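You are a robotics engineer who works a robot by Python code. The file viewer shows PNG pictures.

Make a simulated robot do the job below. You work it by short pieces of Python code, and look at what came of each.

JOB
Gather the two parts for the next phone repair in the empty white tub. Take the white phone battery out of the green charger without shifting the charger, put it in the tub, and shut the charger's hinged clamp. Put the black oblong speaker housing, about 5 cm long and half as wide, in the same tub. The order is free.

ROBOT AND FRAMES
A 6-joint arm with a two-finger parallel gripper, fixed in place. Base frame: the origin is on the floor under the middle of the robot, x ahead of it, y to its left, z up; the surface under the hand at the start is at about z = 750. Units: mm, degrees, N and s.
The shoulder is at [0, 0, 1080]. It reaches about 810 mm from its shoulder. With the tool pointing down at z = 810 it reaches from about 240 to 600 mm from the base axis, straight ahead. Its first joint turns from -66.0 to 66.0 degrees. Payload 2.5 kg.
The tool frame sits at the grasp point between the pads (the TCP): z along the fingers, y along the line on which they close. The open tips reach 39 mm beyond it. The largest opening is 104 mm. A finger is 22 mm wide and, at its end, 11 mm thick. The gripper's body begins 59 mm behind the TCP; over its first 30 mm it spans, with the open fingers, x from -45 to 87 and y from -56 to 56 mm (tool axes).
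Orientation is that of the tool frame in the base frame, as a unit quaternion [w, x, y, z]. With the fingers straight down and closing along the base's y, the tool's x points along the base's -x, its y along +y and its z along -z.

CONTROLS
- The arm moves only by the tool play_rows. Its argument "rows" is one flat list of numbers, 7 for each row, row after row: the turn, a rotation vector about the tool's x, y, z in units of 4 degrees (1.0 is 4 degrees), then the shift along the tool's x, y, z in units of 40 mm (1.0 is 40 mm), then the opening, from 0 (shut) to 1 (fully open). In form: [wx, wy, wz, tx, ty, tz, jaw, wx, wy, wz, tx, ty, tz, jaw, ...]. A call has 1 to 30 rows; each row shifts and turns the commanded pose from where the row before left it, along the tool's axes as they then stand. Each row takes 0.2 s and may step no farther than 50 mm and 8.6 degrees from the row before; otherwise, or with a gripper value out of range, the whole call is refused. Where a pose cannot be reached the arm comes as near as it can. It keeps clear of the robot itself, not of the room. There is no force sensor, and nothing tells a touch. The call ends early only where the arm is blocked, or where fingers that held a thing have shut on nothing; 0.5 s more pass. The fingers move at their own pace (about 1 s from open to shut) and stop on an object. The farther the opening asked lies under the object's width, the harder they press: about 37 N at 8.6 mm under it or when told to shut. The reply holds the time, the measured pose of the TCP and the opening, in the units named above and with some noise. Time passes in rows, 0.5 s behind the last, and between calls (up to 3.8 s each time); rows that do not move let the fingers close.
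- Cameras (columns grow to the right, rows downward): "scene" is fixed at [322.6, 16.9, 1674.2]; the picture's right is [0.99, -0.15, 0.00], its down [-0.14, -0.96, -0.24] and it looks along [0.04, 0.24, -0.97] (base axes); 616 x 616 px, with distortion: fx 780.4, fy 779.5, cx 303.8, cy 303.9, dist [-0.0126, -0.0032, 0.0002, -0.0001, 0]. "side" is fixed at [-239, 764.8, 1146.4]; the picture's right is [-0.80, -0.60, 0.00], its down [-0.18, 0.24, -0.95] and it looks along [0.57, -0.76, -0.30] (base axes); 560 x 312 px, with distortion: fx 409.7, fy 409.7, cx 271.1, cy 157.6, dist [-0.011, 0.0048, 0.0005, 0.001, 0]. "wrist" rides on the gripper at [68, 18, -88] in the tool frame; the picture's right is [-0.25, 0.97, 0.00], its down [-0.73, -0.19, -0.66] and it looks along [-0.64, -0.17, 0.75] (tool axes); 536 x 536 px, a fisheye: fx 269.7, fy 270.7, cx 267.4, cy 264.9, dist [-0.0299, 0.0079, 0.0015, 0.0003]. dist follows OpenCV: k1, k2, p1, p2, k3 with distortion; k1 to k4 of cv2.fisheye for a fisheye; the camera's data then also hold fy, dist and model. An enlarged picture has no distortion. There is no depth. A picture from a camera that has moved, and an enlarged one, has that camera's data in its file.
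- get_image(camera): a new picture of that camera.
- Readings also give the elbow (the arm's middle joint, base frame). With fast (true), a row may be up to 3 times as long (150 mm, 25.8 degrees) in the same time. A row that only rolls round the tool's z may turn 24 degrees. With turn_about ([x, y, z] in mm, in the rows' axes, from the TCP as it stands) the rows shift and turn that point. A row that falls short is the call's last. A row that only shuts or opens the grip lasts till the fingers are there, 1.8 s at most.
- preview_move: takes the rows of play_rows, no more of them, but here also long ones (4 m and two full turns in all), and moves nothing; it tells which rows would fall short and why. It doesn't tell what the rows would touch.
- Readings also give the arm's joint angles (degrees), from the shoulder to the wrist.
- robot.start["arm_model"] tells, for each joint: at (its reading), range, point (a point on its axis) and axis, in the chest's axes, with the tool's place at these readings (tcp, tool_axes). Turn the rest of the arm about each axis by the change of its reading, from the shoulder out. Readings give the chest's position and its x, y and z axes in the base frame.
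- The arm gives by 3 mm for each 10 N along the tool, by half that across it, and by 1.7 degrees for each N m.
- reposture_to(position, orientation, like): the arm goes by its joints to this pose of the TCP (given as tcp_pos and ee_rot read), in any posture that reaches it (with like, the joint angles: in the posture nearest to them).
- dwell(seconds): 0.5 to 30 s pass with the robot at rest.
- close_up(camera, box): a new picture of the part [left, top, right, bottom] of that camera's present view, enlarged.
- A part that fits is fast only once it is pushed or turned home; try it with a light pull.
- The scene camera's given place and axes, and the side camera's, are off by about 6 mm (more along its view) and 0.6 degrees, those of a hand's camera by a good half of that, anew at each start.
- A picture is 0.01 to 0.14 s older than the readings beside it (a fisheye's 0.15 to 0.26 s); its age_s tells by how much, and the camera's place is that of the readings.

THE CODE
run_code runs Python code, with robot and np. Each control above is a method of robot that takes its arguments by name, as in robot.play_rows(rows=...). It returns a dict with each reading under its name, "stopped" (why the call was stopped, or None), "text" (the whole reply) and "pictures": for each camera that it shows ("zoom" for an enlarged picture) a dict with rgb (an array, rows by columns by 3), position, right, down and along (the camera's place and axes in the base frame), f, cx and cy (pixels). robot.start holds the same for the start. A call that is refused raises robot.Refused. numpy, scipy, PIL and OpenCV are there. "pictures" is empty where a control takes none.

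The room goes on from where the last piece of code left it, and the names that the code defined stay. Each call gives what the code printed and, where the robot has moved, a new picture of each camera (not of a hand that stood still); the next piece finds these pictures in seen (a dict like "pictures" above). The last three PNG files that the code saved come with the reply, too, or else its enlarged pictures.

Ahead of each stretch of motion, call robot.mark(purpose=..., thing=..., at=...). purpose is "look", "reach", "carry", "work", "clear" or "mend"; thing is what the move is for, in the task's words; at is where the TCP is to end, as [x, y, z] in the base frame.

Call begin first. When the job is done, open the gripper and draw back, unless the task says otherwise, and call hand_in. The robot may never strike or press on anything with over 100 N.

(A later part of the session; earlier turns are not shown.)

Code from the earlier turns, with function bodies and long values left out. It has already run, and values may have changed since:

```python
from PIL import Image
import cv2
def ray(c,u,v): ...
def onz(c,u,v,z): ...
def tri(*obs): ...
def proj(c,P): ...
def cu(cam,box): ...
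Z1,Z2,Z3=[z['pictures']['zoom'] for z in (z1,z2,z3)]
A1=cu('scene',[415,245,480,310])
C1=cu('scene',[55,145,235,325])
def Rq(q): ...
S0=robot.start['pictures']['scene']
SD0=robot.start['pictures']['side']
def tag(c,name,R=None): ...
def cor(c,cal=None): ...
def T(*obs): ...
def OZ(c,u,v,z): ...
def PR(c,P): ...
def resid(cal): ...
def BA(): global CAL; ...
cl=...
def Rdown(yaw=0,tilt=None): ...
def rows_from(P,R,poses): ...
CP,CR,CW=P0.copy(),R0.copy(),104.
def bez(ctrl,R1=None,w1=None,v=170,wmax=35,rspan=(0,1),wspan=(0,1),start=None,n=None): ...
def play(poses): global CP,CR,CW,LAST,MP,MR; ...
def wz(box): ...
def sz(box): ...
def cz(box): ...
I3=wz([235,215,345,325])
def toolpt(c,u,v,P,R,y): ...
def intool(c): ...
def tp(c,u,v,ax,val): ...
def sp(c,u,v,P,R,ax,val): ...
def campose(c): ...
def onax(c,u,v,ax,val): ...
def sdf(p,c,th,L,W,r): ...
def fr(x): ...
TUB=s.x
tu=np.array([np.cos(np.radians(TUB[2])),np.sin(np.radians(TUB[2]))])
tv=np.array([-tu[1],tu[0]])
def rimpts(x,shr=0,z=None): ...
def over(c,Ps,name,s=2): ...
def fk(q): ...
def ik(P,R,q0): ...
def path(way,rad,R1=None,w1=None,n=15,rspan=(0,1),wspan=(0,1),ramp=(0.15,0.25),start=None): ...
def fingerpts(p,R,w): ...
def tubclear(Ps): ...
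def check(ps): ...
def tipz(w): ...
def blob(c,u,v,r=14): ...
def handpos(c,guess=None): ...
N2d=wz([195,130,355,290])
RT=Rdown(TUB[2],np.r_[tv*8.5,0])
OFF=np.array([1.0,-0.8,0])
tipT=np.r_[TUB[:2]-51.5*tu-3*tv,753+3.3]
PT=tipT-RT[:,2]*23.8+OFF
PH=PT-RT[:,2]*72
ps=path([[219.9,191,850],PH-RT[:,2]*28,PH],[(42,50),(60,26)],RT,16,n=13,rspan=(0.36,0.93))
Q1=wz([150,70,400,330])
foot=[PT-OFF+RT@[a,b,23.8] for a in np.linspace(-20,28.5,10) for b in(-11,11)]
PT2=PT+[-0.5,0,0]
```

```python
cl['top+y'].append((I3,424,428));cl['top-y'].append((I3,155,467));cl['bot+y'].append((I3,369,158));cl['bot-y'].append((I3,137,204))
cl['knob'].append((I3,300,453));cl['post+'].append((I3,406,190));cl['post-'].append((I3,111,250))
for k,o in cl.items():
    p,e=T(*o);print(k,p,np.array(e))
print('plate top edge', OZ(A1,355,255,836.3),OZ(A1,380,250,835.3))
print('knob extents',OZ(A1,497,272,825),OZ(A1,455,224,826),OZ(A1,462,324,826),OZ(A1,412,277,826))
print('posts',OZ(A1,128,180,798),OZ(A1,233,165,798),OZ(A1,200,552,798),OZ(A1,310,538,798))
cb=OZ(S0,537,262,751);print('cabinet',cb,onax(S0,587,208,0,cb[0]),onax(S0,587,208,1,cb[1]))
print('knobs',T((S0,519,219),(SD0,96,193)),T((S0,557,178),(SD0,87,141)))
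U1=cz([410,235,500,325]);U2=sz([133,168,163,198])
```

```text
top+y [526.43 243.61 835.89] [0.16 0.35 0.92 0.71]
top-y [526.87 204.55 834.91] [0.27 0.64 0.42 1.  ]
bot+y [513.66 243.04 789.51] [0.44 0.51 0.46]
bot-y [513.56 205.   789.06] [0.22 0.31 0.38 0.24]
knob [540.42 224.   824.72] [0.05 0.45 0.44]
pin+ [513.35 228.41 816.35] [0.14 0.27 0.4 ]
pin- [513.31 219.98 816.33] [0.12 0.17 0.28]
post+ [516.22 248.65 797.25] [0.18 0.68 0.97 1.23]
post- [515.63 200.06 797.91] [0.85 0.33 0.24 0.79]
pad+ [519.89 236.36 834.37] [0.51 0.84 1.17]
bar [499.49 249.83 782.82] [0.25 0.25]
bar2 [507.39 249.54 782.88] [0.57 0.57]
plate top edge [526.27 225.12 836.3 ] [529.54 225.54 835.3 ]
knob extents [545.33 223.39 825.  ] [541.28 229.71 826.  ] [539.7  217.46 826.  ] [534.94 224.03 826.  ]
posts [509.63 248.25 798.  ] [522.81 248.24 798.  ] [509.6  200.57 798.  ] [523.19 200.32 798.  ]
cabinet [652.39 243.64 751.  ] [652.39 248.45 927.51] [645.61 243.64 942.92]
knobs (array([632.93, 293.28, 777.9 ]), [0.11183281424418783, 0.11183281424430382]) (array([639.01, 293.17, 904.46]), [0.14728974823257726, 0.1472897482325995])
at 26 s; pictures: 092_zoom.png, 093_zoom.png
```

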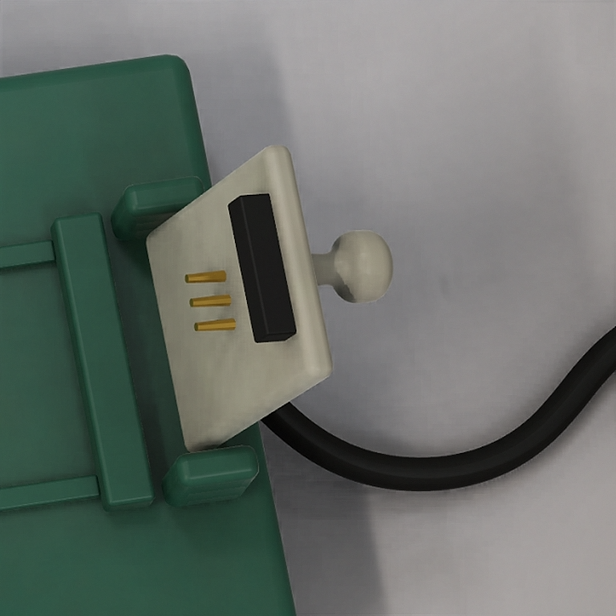

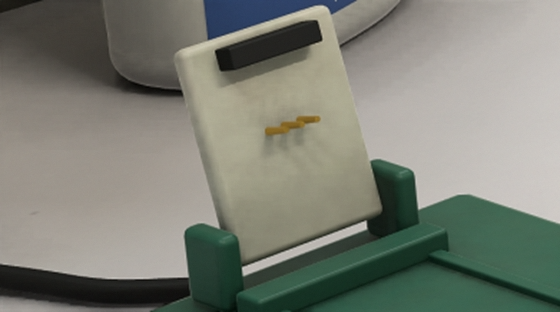

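```python
HX,HZ,HY=516.4,791.0,224.2
RC=Rdown(0,[0,-10,0]);WC=21;EO=np.array([10.5,0,23.5]);OFF=np.array([0.8,-0.6,0])
def tcpE(x,z): return np.array([x,HY,z])-RC@EO+OFF
def arcE(th,r=36,t=2.4):
    a=np.radians(th);return HX-r*np.cos(a)+t*np.sin(a),HZ+r*np.sin(a)+t*np.cos(a)
PS=tcpE(538,826.5)
ps=path([CP-RT[:,2]*92,tcpE(538,872),PS],[(42,80),(70,32)],RC,WC,n=17,rspan=(0.15,0.85),wspan=(0.3,0.4),ramp=(0.22,0.3))
arc=[(tcpE(*arcE(th)),RC,WC) for th in (105,95,84,72,60,48,36,25,15,7,2,0)]
check(ps+arc)
print([ (p+R@EO)[[0,2]] for p,R,w in ps[-7:]])
```

```text
[141.41 342.14 786.45] 32 turn 0.0 step 6 tub 4 [-63.   54.8 110.9  20.5  21.7  41.4]
[143.83 341.77 802.82] 32 turn 0.0 step 17 tub 5 [-62.7  52.2 111.5  17.5  23.8  43.1]
[147.84 341.15 829.95] 32 turn 0.0 step 27 tub 10 [-62.1  47.9 112.2  13.   27.8  45.1]
[167.7  335.85 860.28] 32 turn 0.6 step 37 tub 26 [-59.4  43.5 111.7   7.   33.2  45.5]
[204.35 325.16 873.61] 32 turn 2.3 step 40 tub 39 [-55.   42.1 109.8   1.   36.   44.3]
[243.15 313.62 877.56] 29 turn 2.3 step 41 tub 44 [-50.5  42.5 107.1  -3.5  37.5  42.1]
[282.07 302.02 880.06] 21 turn 2.3 step 41 tub 49 [-46.2  43.5 103.8  -7.3  38.9  39.4]
[321.   290.41 882.56] 21 turn 2.3 step 41 tub 62 [-42.2  44.8  99.8 -10.6  40.5  36.4]
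[359.92 278.8  885.06] 21 turn 2.3 step 41 tub 93 [-38.4  46.4  95.1 -13.4  42.3  33. ]
[398.85 267.2  887.57] 21 turn 2.3 step 41 tub 130 [-35.   48.5  89.6 -15.7  44.2  29.2]
[437.77 255.59 890.07] 21 turn 2.3 step 41 tub 168 [-31.7  51.   83.4 -17.6  46.5  25.2]
[476.64 244.   892.57] 21 turn 2.3 step 41 tub 208 [-28.8  54.   76.2 -19.2  49.2  20.8]
[510.84 233.8  892.16] 21 turn 1.3 step 36 tub 242 [-26.2  57.8  67.9 -20.2  53.   16.2]
[535.88 226.34 883.67] 21 turn 0.0 step 27 tub 265 [-24.4  62.4  59.6 -20.7  57.2  12.4]
[544.98 223.62 867.08] 21 turn 0.0 step 19 tub 271 [-23.7  65.6  56.2 -20.6  57.4  11.6]
[545.06 223.6  855.29] 21 turn 0.0 step 12 tub 269 [-23.7  66.9  56.  -20.3  56.1  12.1]
[545.06 223.6  851.47] 21 turn 0.0 step 4 tub 268 [-23.7  67.3  56.  -20.2  55.6  12.3]
[535.1  223.6  850.12] 21 turn 0.0 step 10 tub 258 [-24.1  65.6  60.3 -19.6  52.6  14. ]
[528.99 223.6  851.62] 21 turn 0.0 step 6 tub 253 [-24.4  64.4  62.8 -19.4  51.1  14.9]
[522.08 223.6  852.02] 21 turn 0.0 step 7 tub 246 [-24.7  63.2  65.5 -19.1  49.4  16. ]
[514.62 223.6  850.95] 21 turn 0.0 step 8 tub 239 [-25.1  62.1  68.2 -18.9  47.4  17.2]
[507.54 223.6  848.34] 21 turn 0.0 step 8 tub 231 [-25.4  61.4  70.7 -18.6  45.5  18.5]
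[501.15 223.6  844.33] 21 turn 0.0 step 8 tub 225 [-25.7  60.9  72.7 -18.4  43.6  19.7]
[495.75 223.6  839.07] 21 turn 0.0 step 8 tub 219 [-26.   60.8  74.4 -18.2  41.8  20.8]
[491.85 223.6  833.36] 21 turn 0.0 step 7 tub 214 [-26.1  61.   75.5 -18.1  40.3  21.8]
[489.31 223.6  827.6 ] 21 turn 0.0 step 6 tub 210 [-26.3  61.4  76.2 -18.   39.1  22.5]
[488.02 223.6  822.74] 21 turn 0.0 step 5 tub 208 [-26.3  61.9  76.4 -18.   38.3  23. ]
[487.57 223.6  819.62] 21 turn 0.0 step 3 tub 207 [-26.4  62.2  76.4 -18.   37.9  23.2]
[487.46 223.6  818.37] 21 turn 0.0 step 1 tub 207 [-26.4  62.4  76.4 -17.9  37.7  23.3]
every row is in reach
[array([430.12, 865.5 ]), array([469.88, 867.73]), array([504.58, 867.19]), array([529.62, 858.7 ]), array([538.72, 842.12]), array([538.8 , 830.32]), array([538.8, 826.5])]
at 26 s; pictures: scene, wrist, side
```

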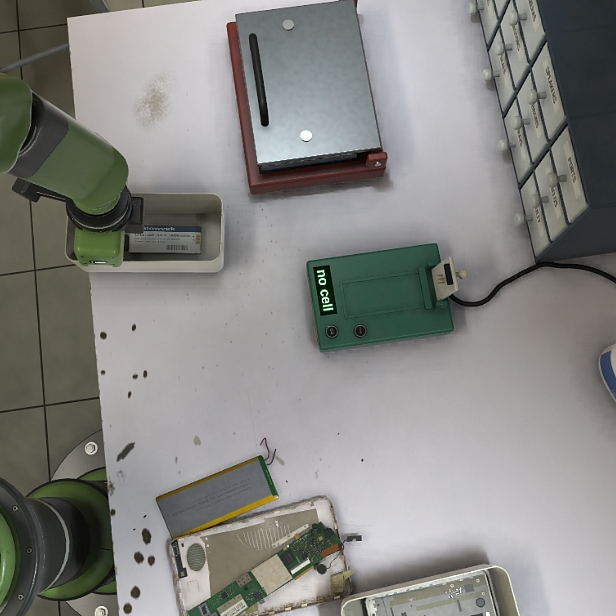

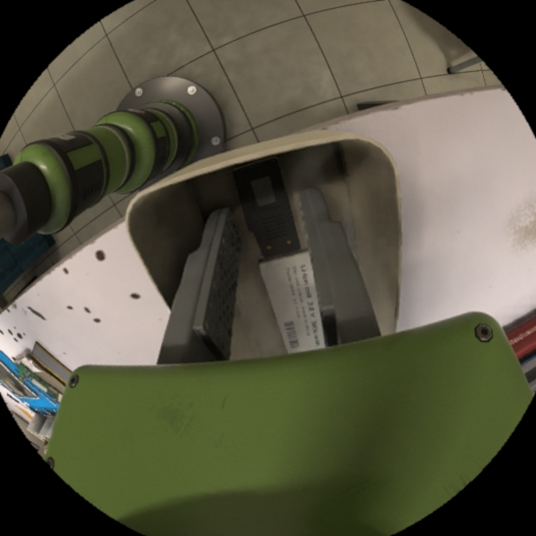

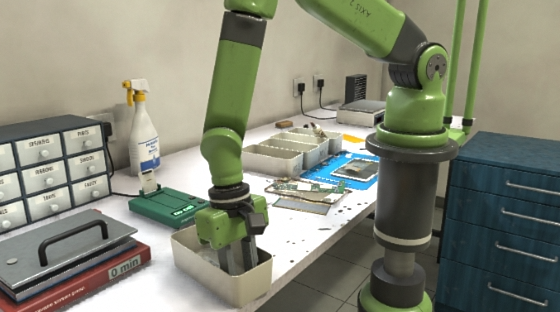

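```python
robot.mark(purpose='reach',thing="charger's hinged clamp",at=PS.tolist())
play(ps)
V1=wz([185,110,365,300]);V2=sz([110,155,180,205]);V3=cz([55,145,235,325])
print(campose(V1)[0])
```

```text
time_s: 29.9
tcp_pos: [545.6, 223.2, 851.9]
ee_rot: [0.087, -0.001, 0.996, -0.001]
width: 21.1
joint angles: [-23.8, 67.4, 0.0, 55.9, -20.3, 55.7, 12.3]
elbow: [288.9, 129.6, 1179.8]
joints allow a turn about the tool's z of: [160.0, -180.0]
chest position: [1.4, -0.8, 1080.7]
chest axes: [[1.0, 0.0, 0.0], [0.0, 1.0, 0.0], [0.0, 0.0, 1.0]]
stopped None dP [ 0.54 -0.4   0.43] dR [-0.12  0.02  0.1 ]
[544.58 223.89 850.34]
at 30 s; pictures: scene, wrist, side, 097_zoom.png, 098_zoom.png, 099_zoom.png
```

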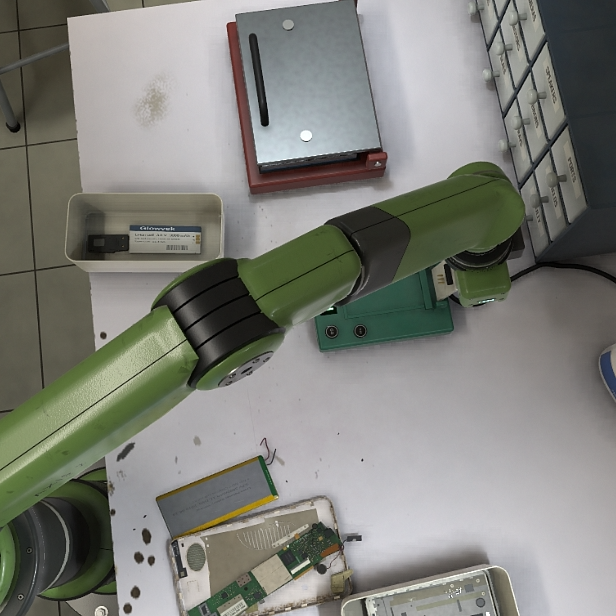

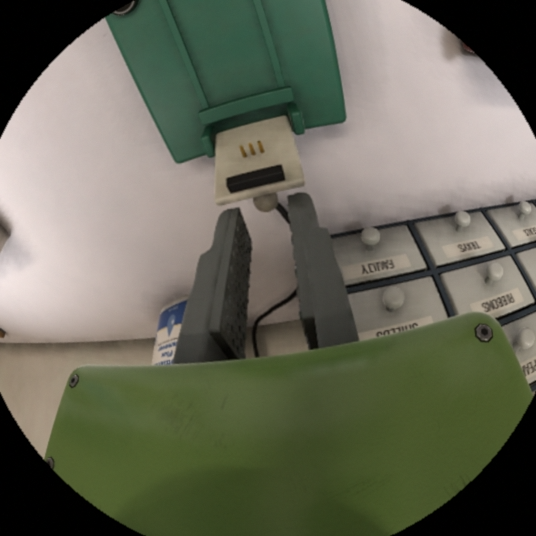

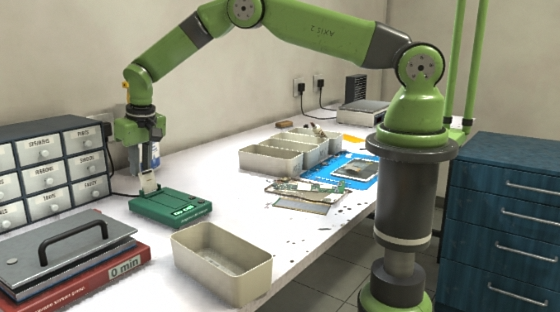

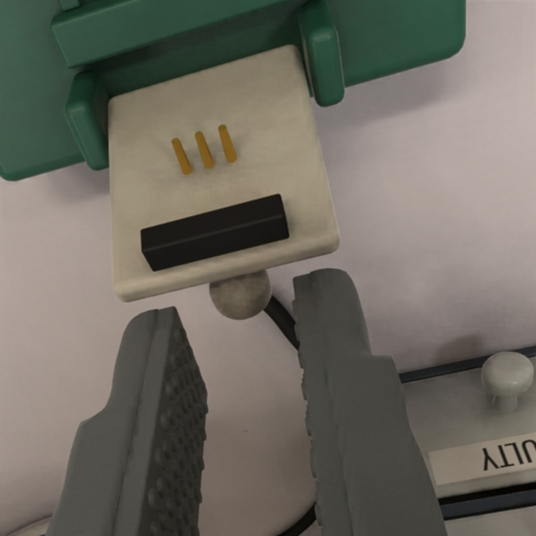

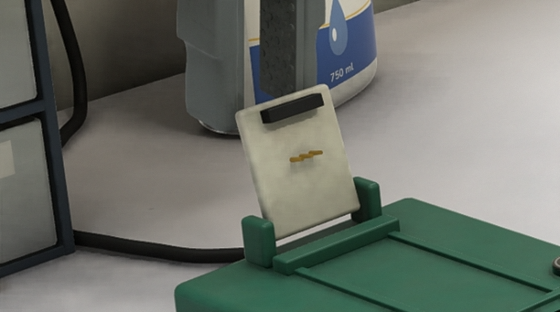

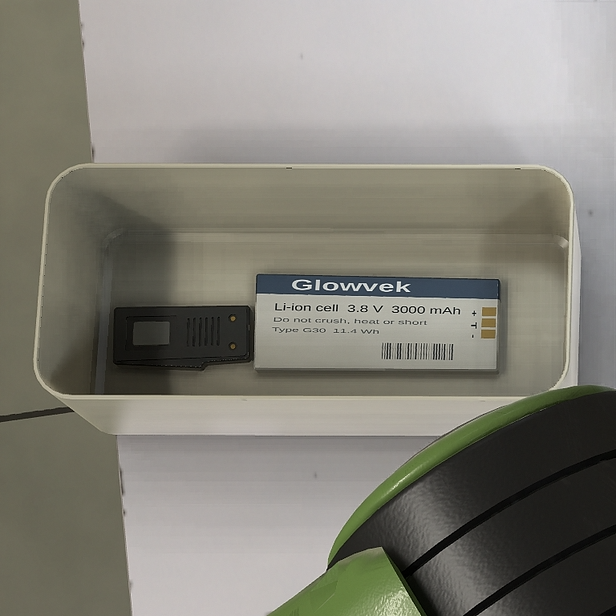

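```python
robot.mark(purpose='work',thing="charger's hinged clamp",at=tcpE(*arcE(0)).tolist())
play([(tcpE(534,826.3),RC,WC),(tcpE(529.5,826.1),RC,WC),(tcpE(526.5,826),RC,WC)])
V1b=wz([185,110,365,300]);V2b=sz([110,155,180,205])
def shift(a,b,box):
    l,t,r,bo=box;f=lambda c:cv2.cvtColor(c['rgb'],cv2.COLOR_RGB2GRAY).astype(np.float32)
    m=cv2.matchTemplate(f(b),f(a)[t:bo,l:r],cv2.TM_CCOEFF_NORMED);_,v,_,p=cv2.minMaxLoc(m);return p[0]-l,p[1]-t,v
print(shift(V2,V2b,(165,255,420,305)))
```

```text
time_s: 30.8
tcp_pos: [533.0, 224.2, 851.3]
ee_rot: [0.088, -0.001, 0.996, -0.001]
width: 21.1
joint angles: [-24.3, 65.2, 0.0, 61.0, -19.7, 52.1, 14.4]
elbow: [282.4, 126.8, 1195.7]
joints allow a turn about the tool's z of: [150.0, -180.0]
chest position: [1.4, -0.8, 1080.7]
chest axes: [[1.0, 0.0, 0.0], [0.0, 1.0, 0.0], [0.0, 0.0, 1.0]]
stopped None dP [-0.56  0.6   0.33] dR [-0.12 -0.1   0.1 ]
(0, 0, 0.99809730052948)
at 31 s; pictures: scene, wrist, side, 102_zoom.png, 103_zoom.png
```

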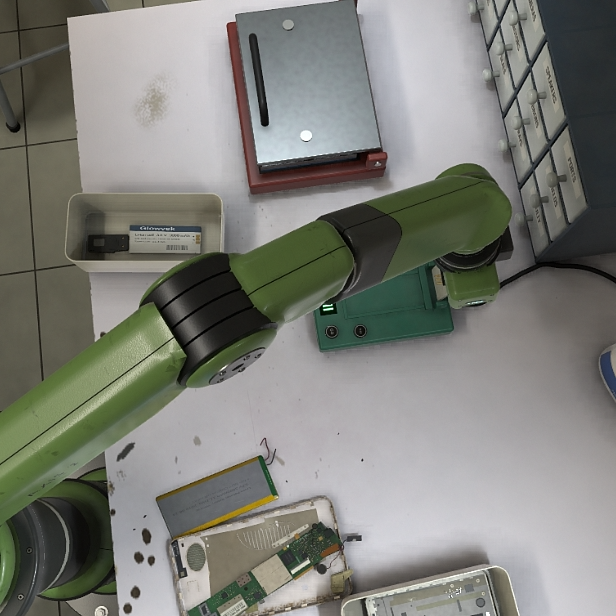

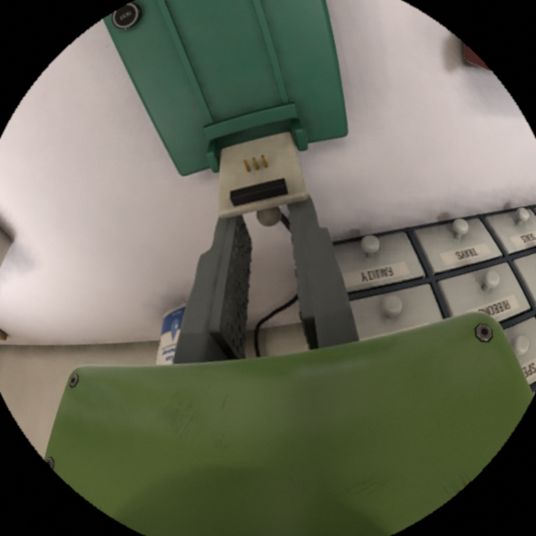

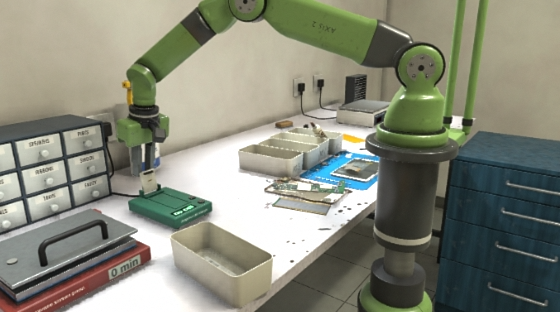

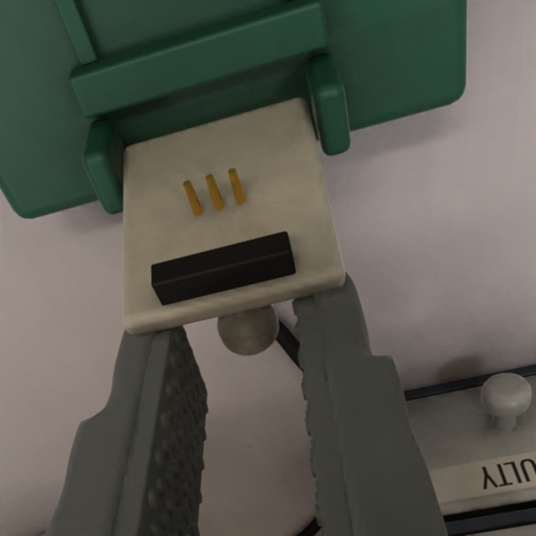

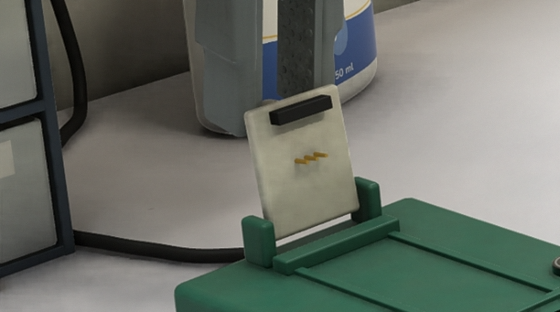

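```python
robot.mark(purpose='work',thing="charger's hinged clamp",at=tcpE(*arcE(0,r=37.5)).tolist())
ths=(97,88,78,67,56,45,34,24,15,8,3,0)
play([(tcpE(*arcE(th,r=37.5-1.5*th/100)),RC,WC) for th in ths])
V1c=wz([185,110,365,300]);V2c=sz([125,170,185,215]);V3c=cz([370,230,480,340])
print(shift(V2,sz([110,155,180,205]),(165,275,330,305)))
Image.fromarray(V1c['rgb']).save('o1.png');Image.fromarray(V2c['rgb']).save('o2.png');Image.fromarray(V3c['rgb']).save('o3.png')
```

```text
time_s: 33.4
tcp_pos: [486.3, 224.0, 820.7]
ee_rot: [0.088, -0.001, 0.996, 0.0]
width: 21.1
joint angles: [-26.5, 62.0, 0.0, 76.8, -18.1, 37.6, 23.6]
elbow: [269.7, 135.0, 1209.0]
joints allow a turn about the tool's z of: [150.0, -190.0]
chest position: [1.3, -0.9, 1080.7]
chest axes: [[1.0, 0.0, 0.0001], [0.0, 1.0, 0.0001], [-0.0001, -0.0001, 1.0]]
stopped None dP [0.34 0.4  2.33] dR [-0.01 -0.1   0.11]
(0, 0, 0.937171220779419)
at 33 s; pictures: scene, wrist, side, o1.png, o2.png, o3.png
```

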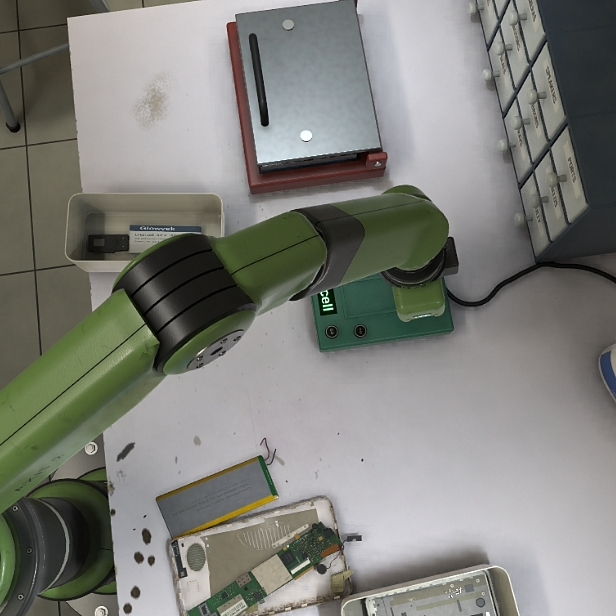

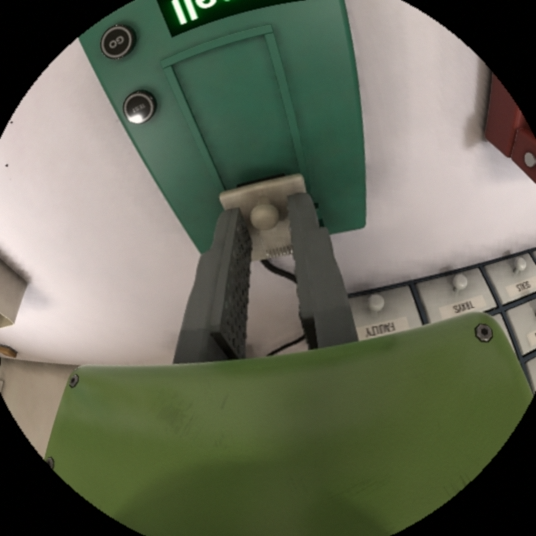

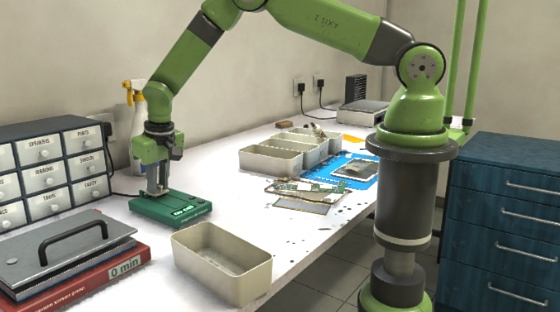

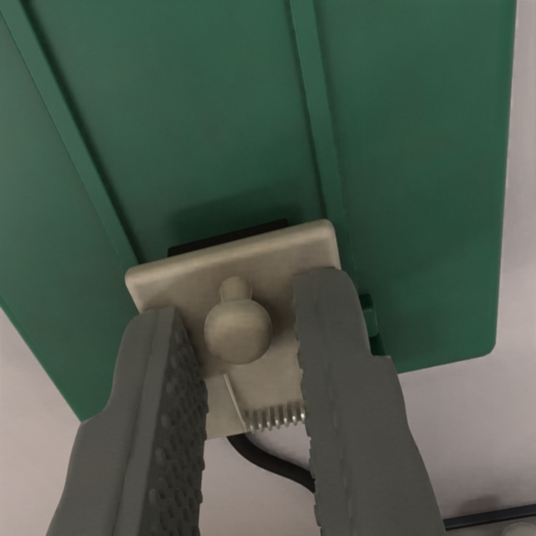

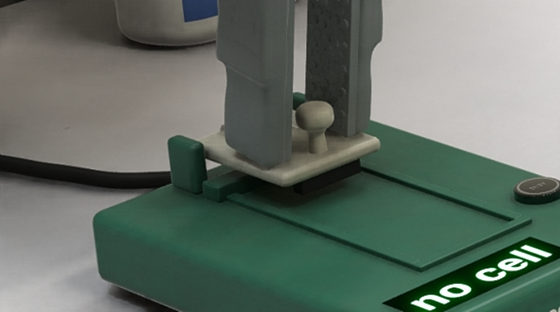

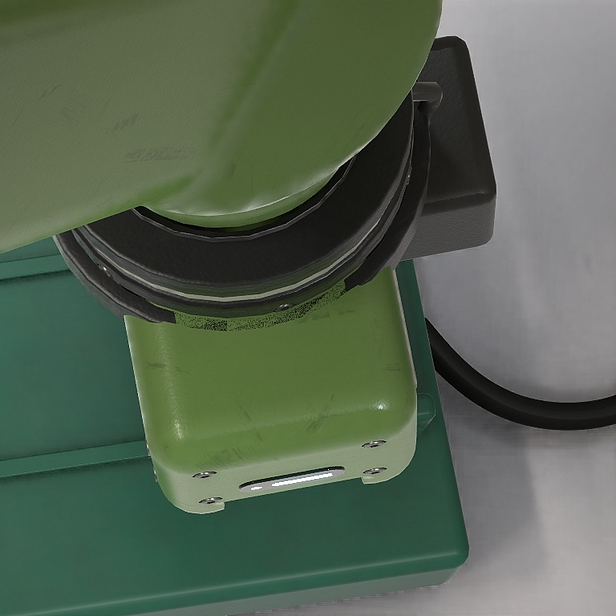

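```python
print(T((V1c,328,229),(V2c,283,176)),T((V1c,128,278),(V2c,378,140)),T((V1c,238,331),(V2c,314,116)))
print(campose(V1c)[0],fk(LAST['joint angles'])[0],CP)
X1=sz([135,184,171,204])
```

```text
(array([474.09, 243.28, 794.05]), [0.3308810690861276, 0.3308810690860412]) (array([473.85, 204.98, 793.81]), [0.46194821611110987, 0.4619482161110471]) (array([481.24, 224.  , 806.93]), [0.5406281510328041, 0.540628151032648])
[486.71 223.98 821.21] [486.5  224.2  820.35] [485.96 223.6  818.37]
at 33 s; pictures: 111_zoom.png
```

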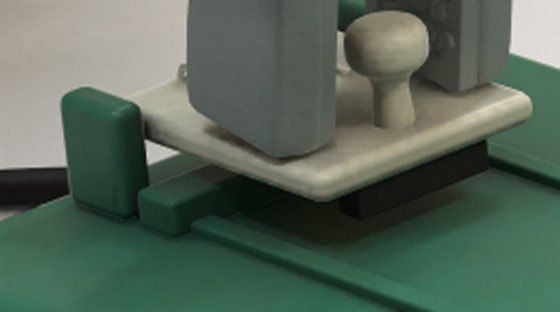

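```python
a,b=onax(X1,146,139,1,244),onax(X1,312,200,1,244);print(a,b,np.degrees(np.arctan2(b[2]-a[2],a[0]-b[0])))
a,b=onax(X1,192,222,1,246.8),onax(X1,425,308,1,246.8);print(a,b,np.degrees(np.arctan2(b[2]-a[2],a[0]-b[0])))
print(onax(X1,358,220,1,236.4))
# turn between open and shut from the knob and the front edge
o=np.array([526.5+3.6,835.4-1])-[540.4,824.7];c=np.array([474.0,793.9])-[481.2,806.9]
print(np.degrees(np.arctan2(c[1],c[0])-np.arctan2(o[1],o[0]))%360)
```

```text
[512.63 244.   790.81] [474.22 244.   790.61] -0.29844245829099475
[499.52 246.8  781.76] [446.8  246.8  781.78] 0.021132762492409213
[474.21 236.4  784.83]
104.30193430041575
at 33 s; pictures: none, as the robot has not moved
```

```python
END=np.array([440,224,960.])
robot.mark(purpose='clear',thing="charger's hinged clamp",at=END.tolist())
play(bez([CP+[-4,0,60],END],Rdown(0),104,v=170,rspan=(0.2,1),wspan=(0.15,0.9)))
Y1=sz([135,184,171,204]);Y2=sz([115,155,225,240]);Y3=cz([55,145,235,325])
print('clamp',shift(X1,Y1,(280,170,480,225)),'charger',shift(Z2,Y2,(270,180,445,275)),shift(Z2,Y2,(120,160,190,230)),'tub',shift(C1,Y3,(30,155,590,215)))
```

```text
time_s: 35.0
tcp_pos: [440.0, 224.0, 959.5]
ee_rot: [0.0, -0.001, 1.0, 0.0]
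width: 103.9
joint angles: [-27.0, 45.0, 0.0, 78.3, -18.2, 66.6, 8.7]
elbow: [224.0, 114.2, 1294.6]
joints allow a turn about the tool's z of: [160.0, -180.0]
chest position: [1.4, -0.8, 1080.7]
chest axes: [[1.0, 0.0, 0.0], [0.0, 1.0, 0.0], [0.0, 0.0, 1.0]]
stopped None dP [ 0.   0.  -0.5] dR [0.   0.   0.11]
clamp (0, 0, 0.9954497218132019) charger (0, 0, 0.9887834787368774) (0, 0, 0.9940557479858398) tub (-30, -94, 0.581335186958313)
at 35 s; pictures: scene, wrist, side, 113_zoom.png, 114_zoom.png, 115_zoom.png
```

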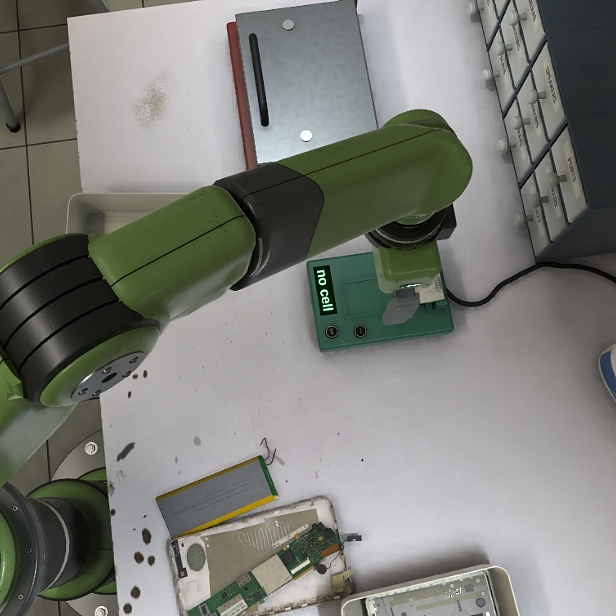

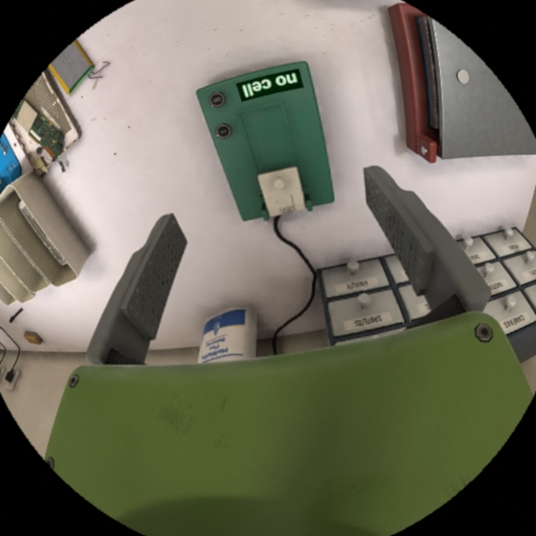

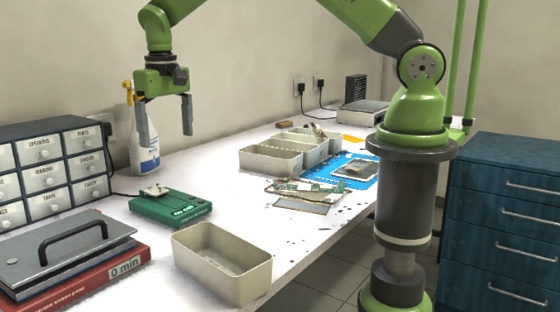

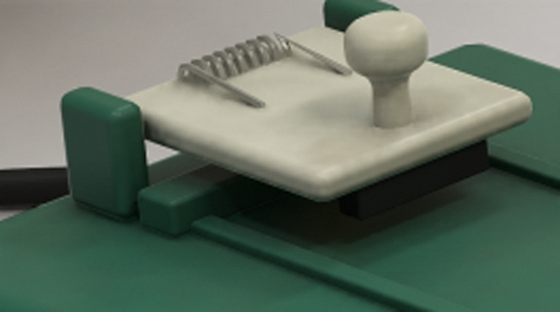

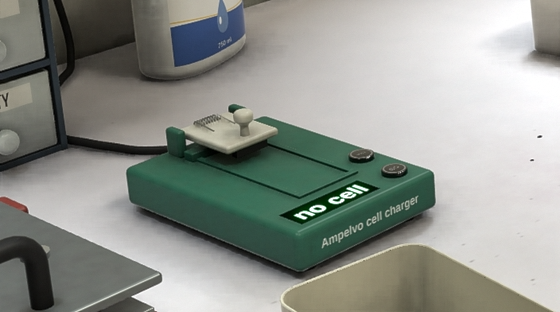

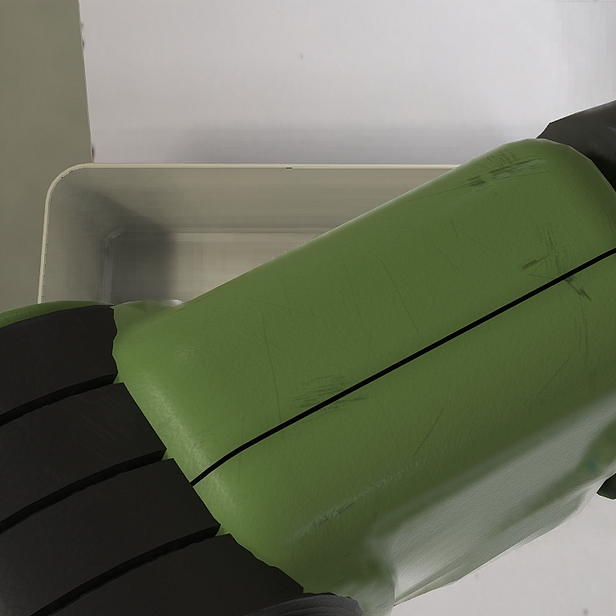

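```python
print(shift(C1,Y3,(35,160,85,260)),shift(V3,Y3,(35,160,85,260)),'mm/px',950/C1['f'])
```

```text
(-3, 0, 0.9415943026542664) (0, 0, 0.9975112080574036) mm/px 0.356753914904803
at 35 s; pictures: none, as the robot has not moved
```

Request:
hand_in()

```text
Handed in.
```

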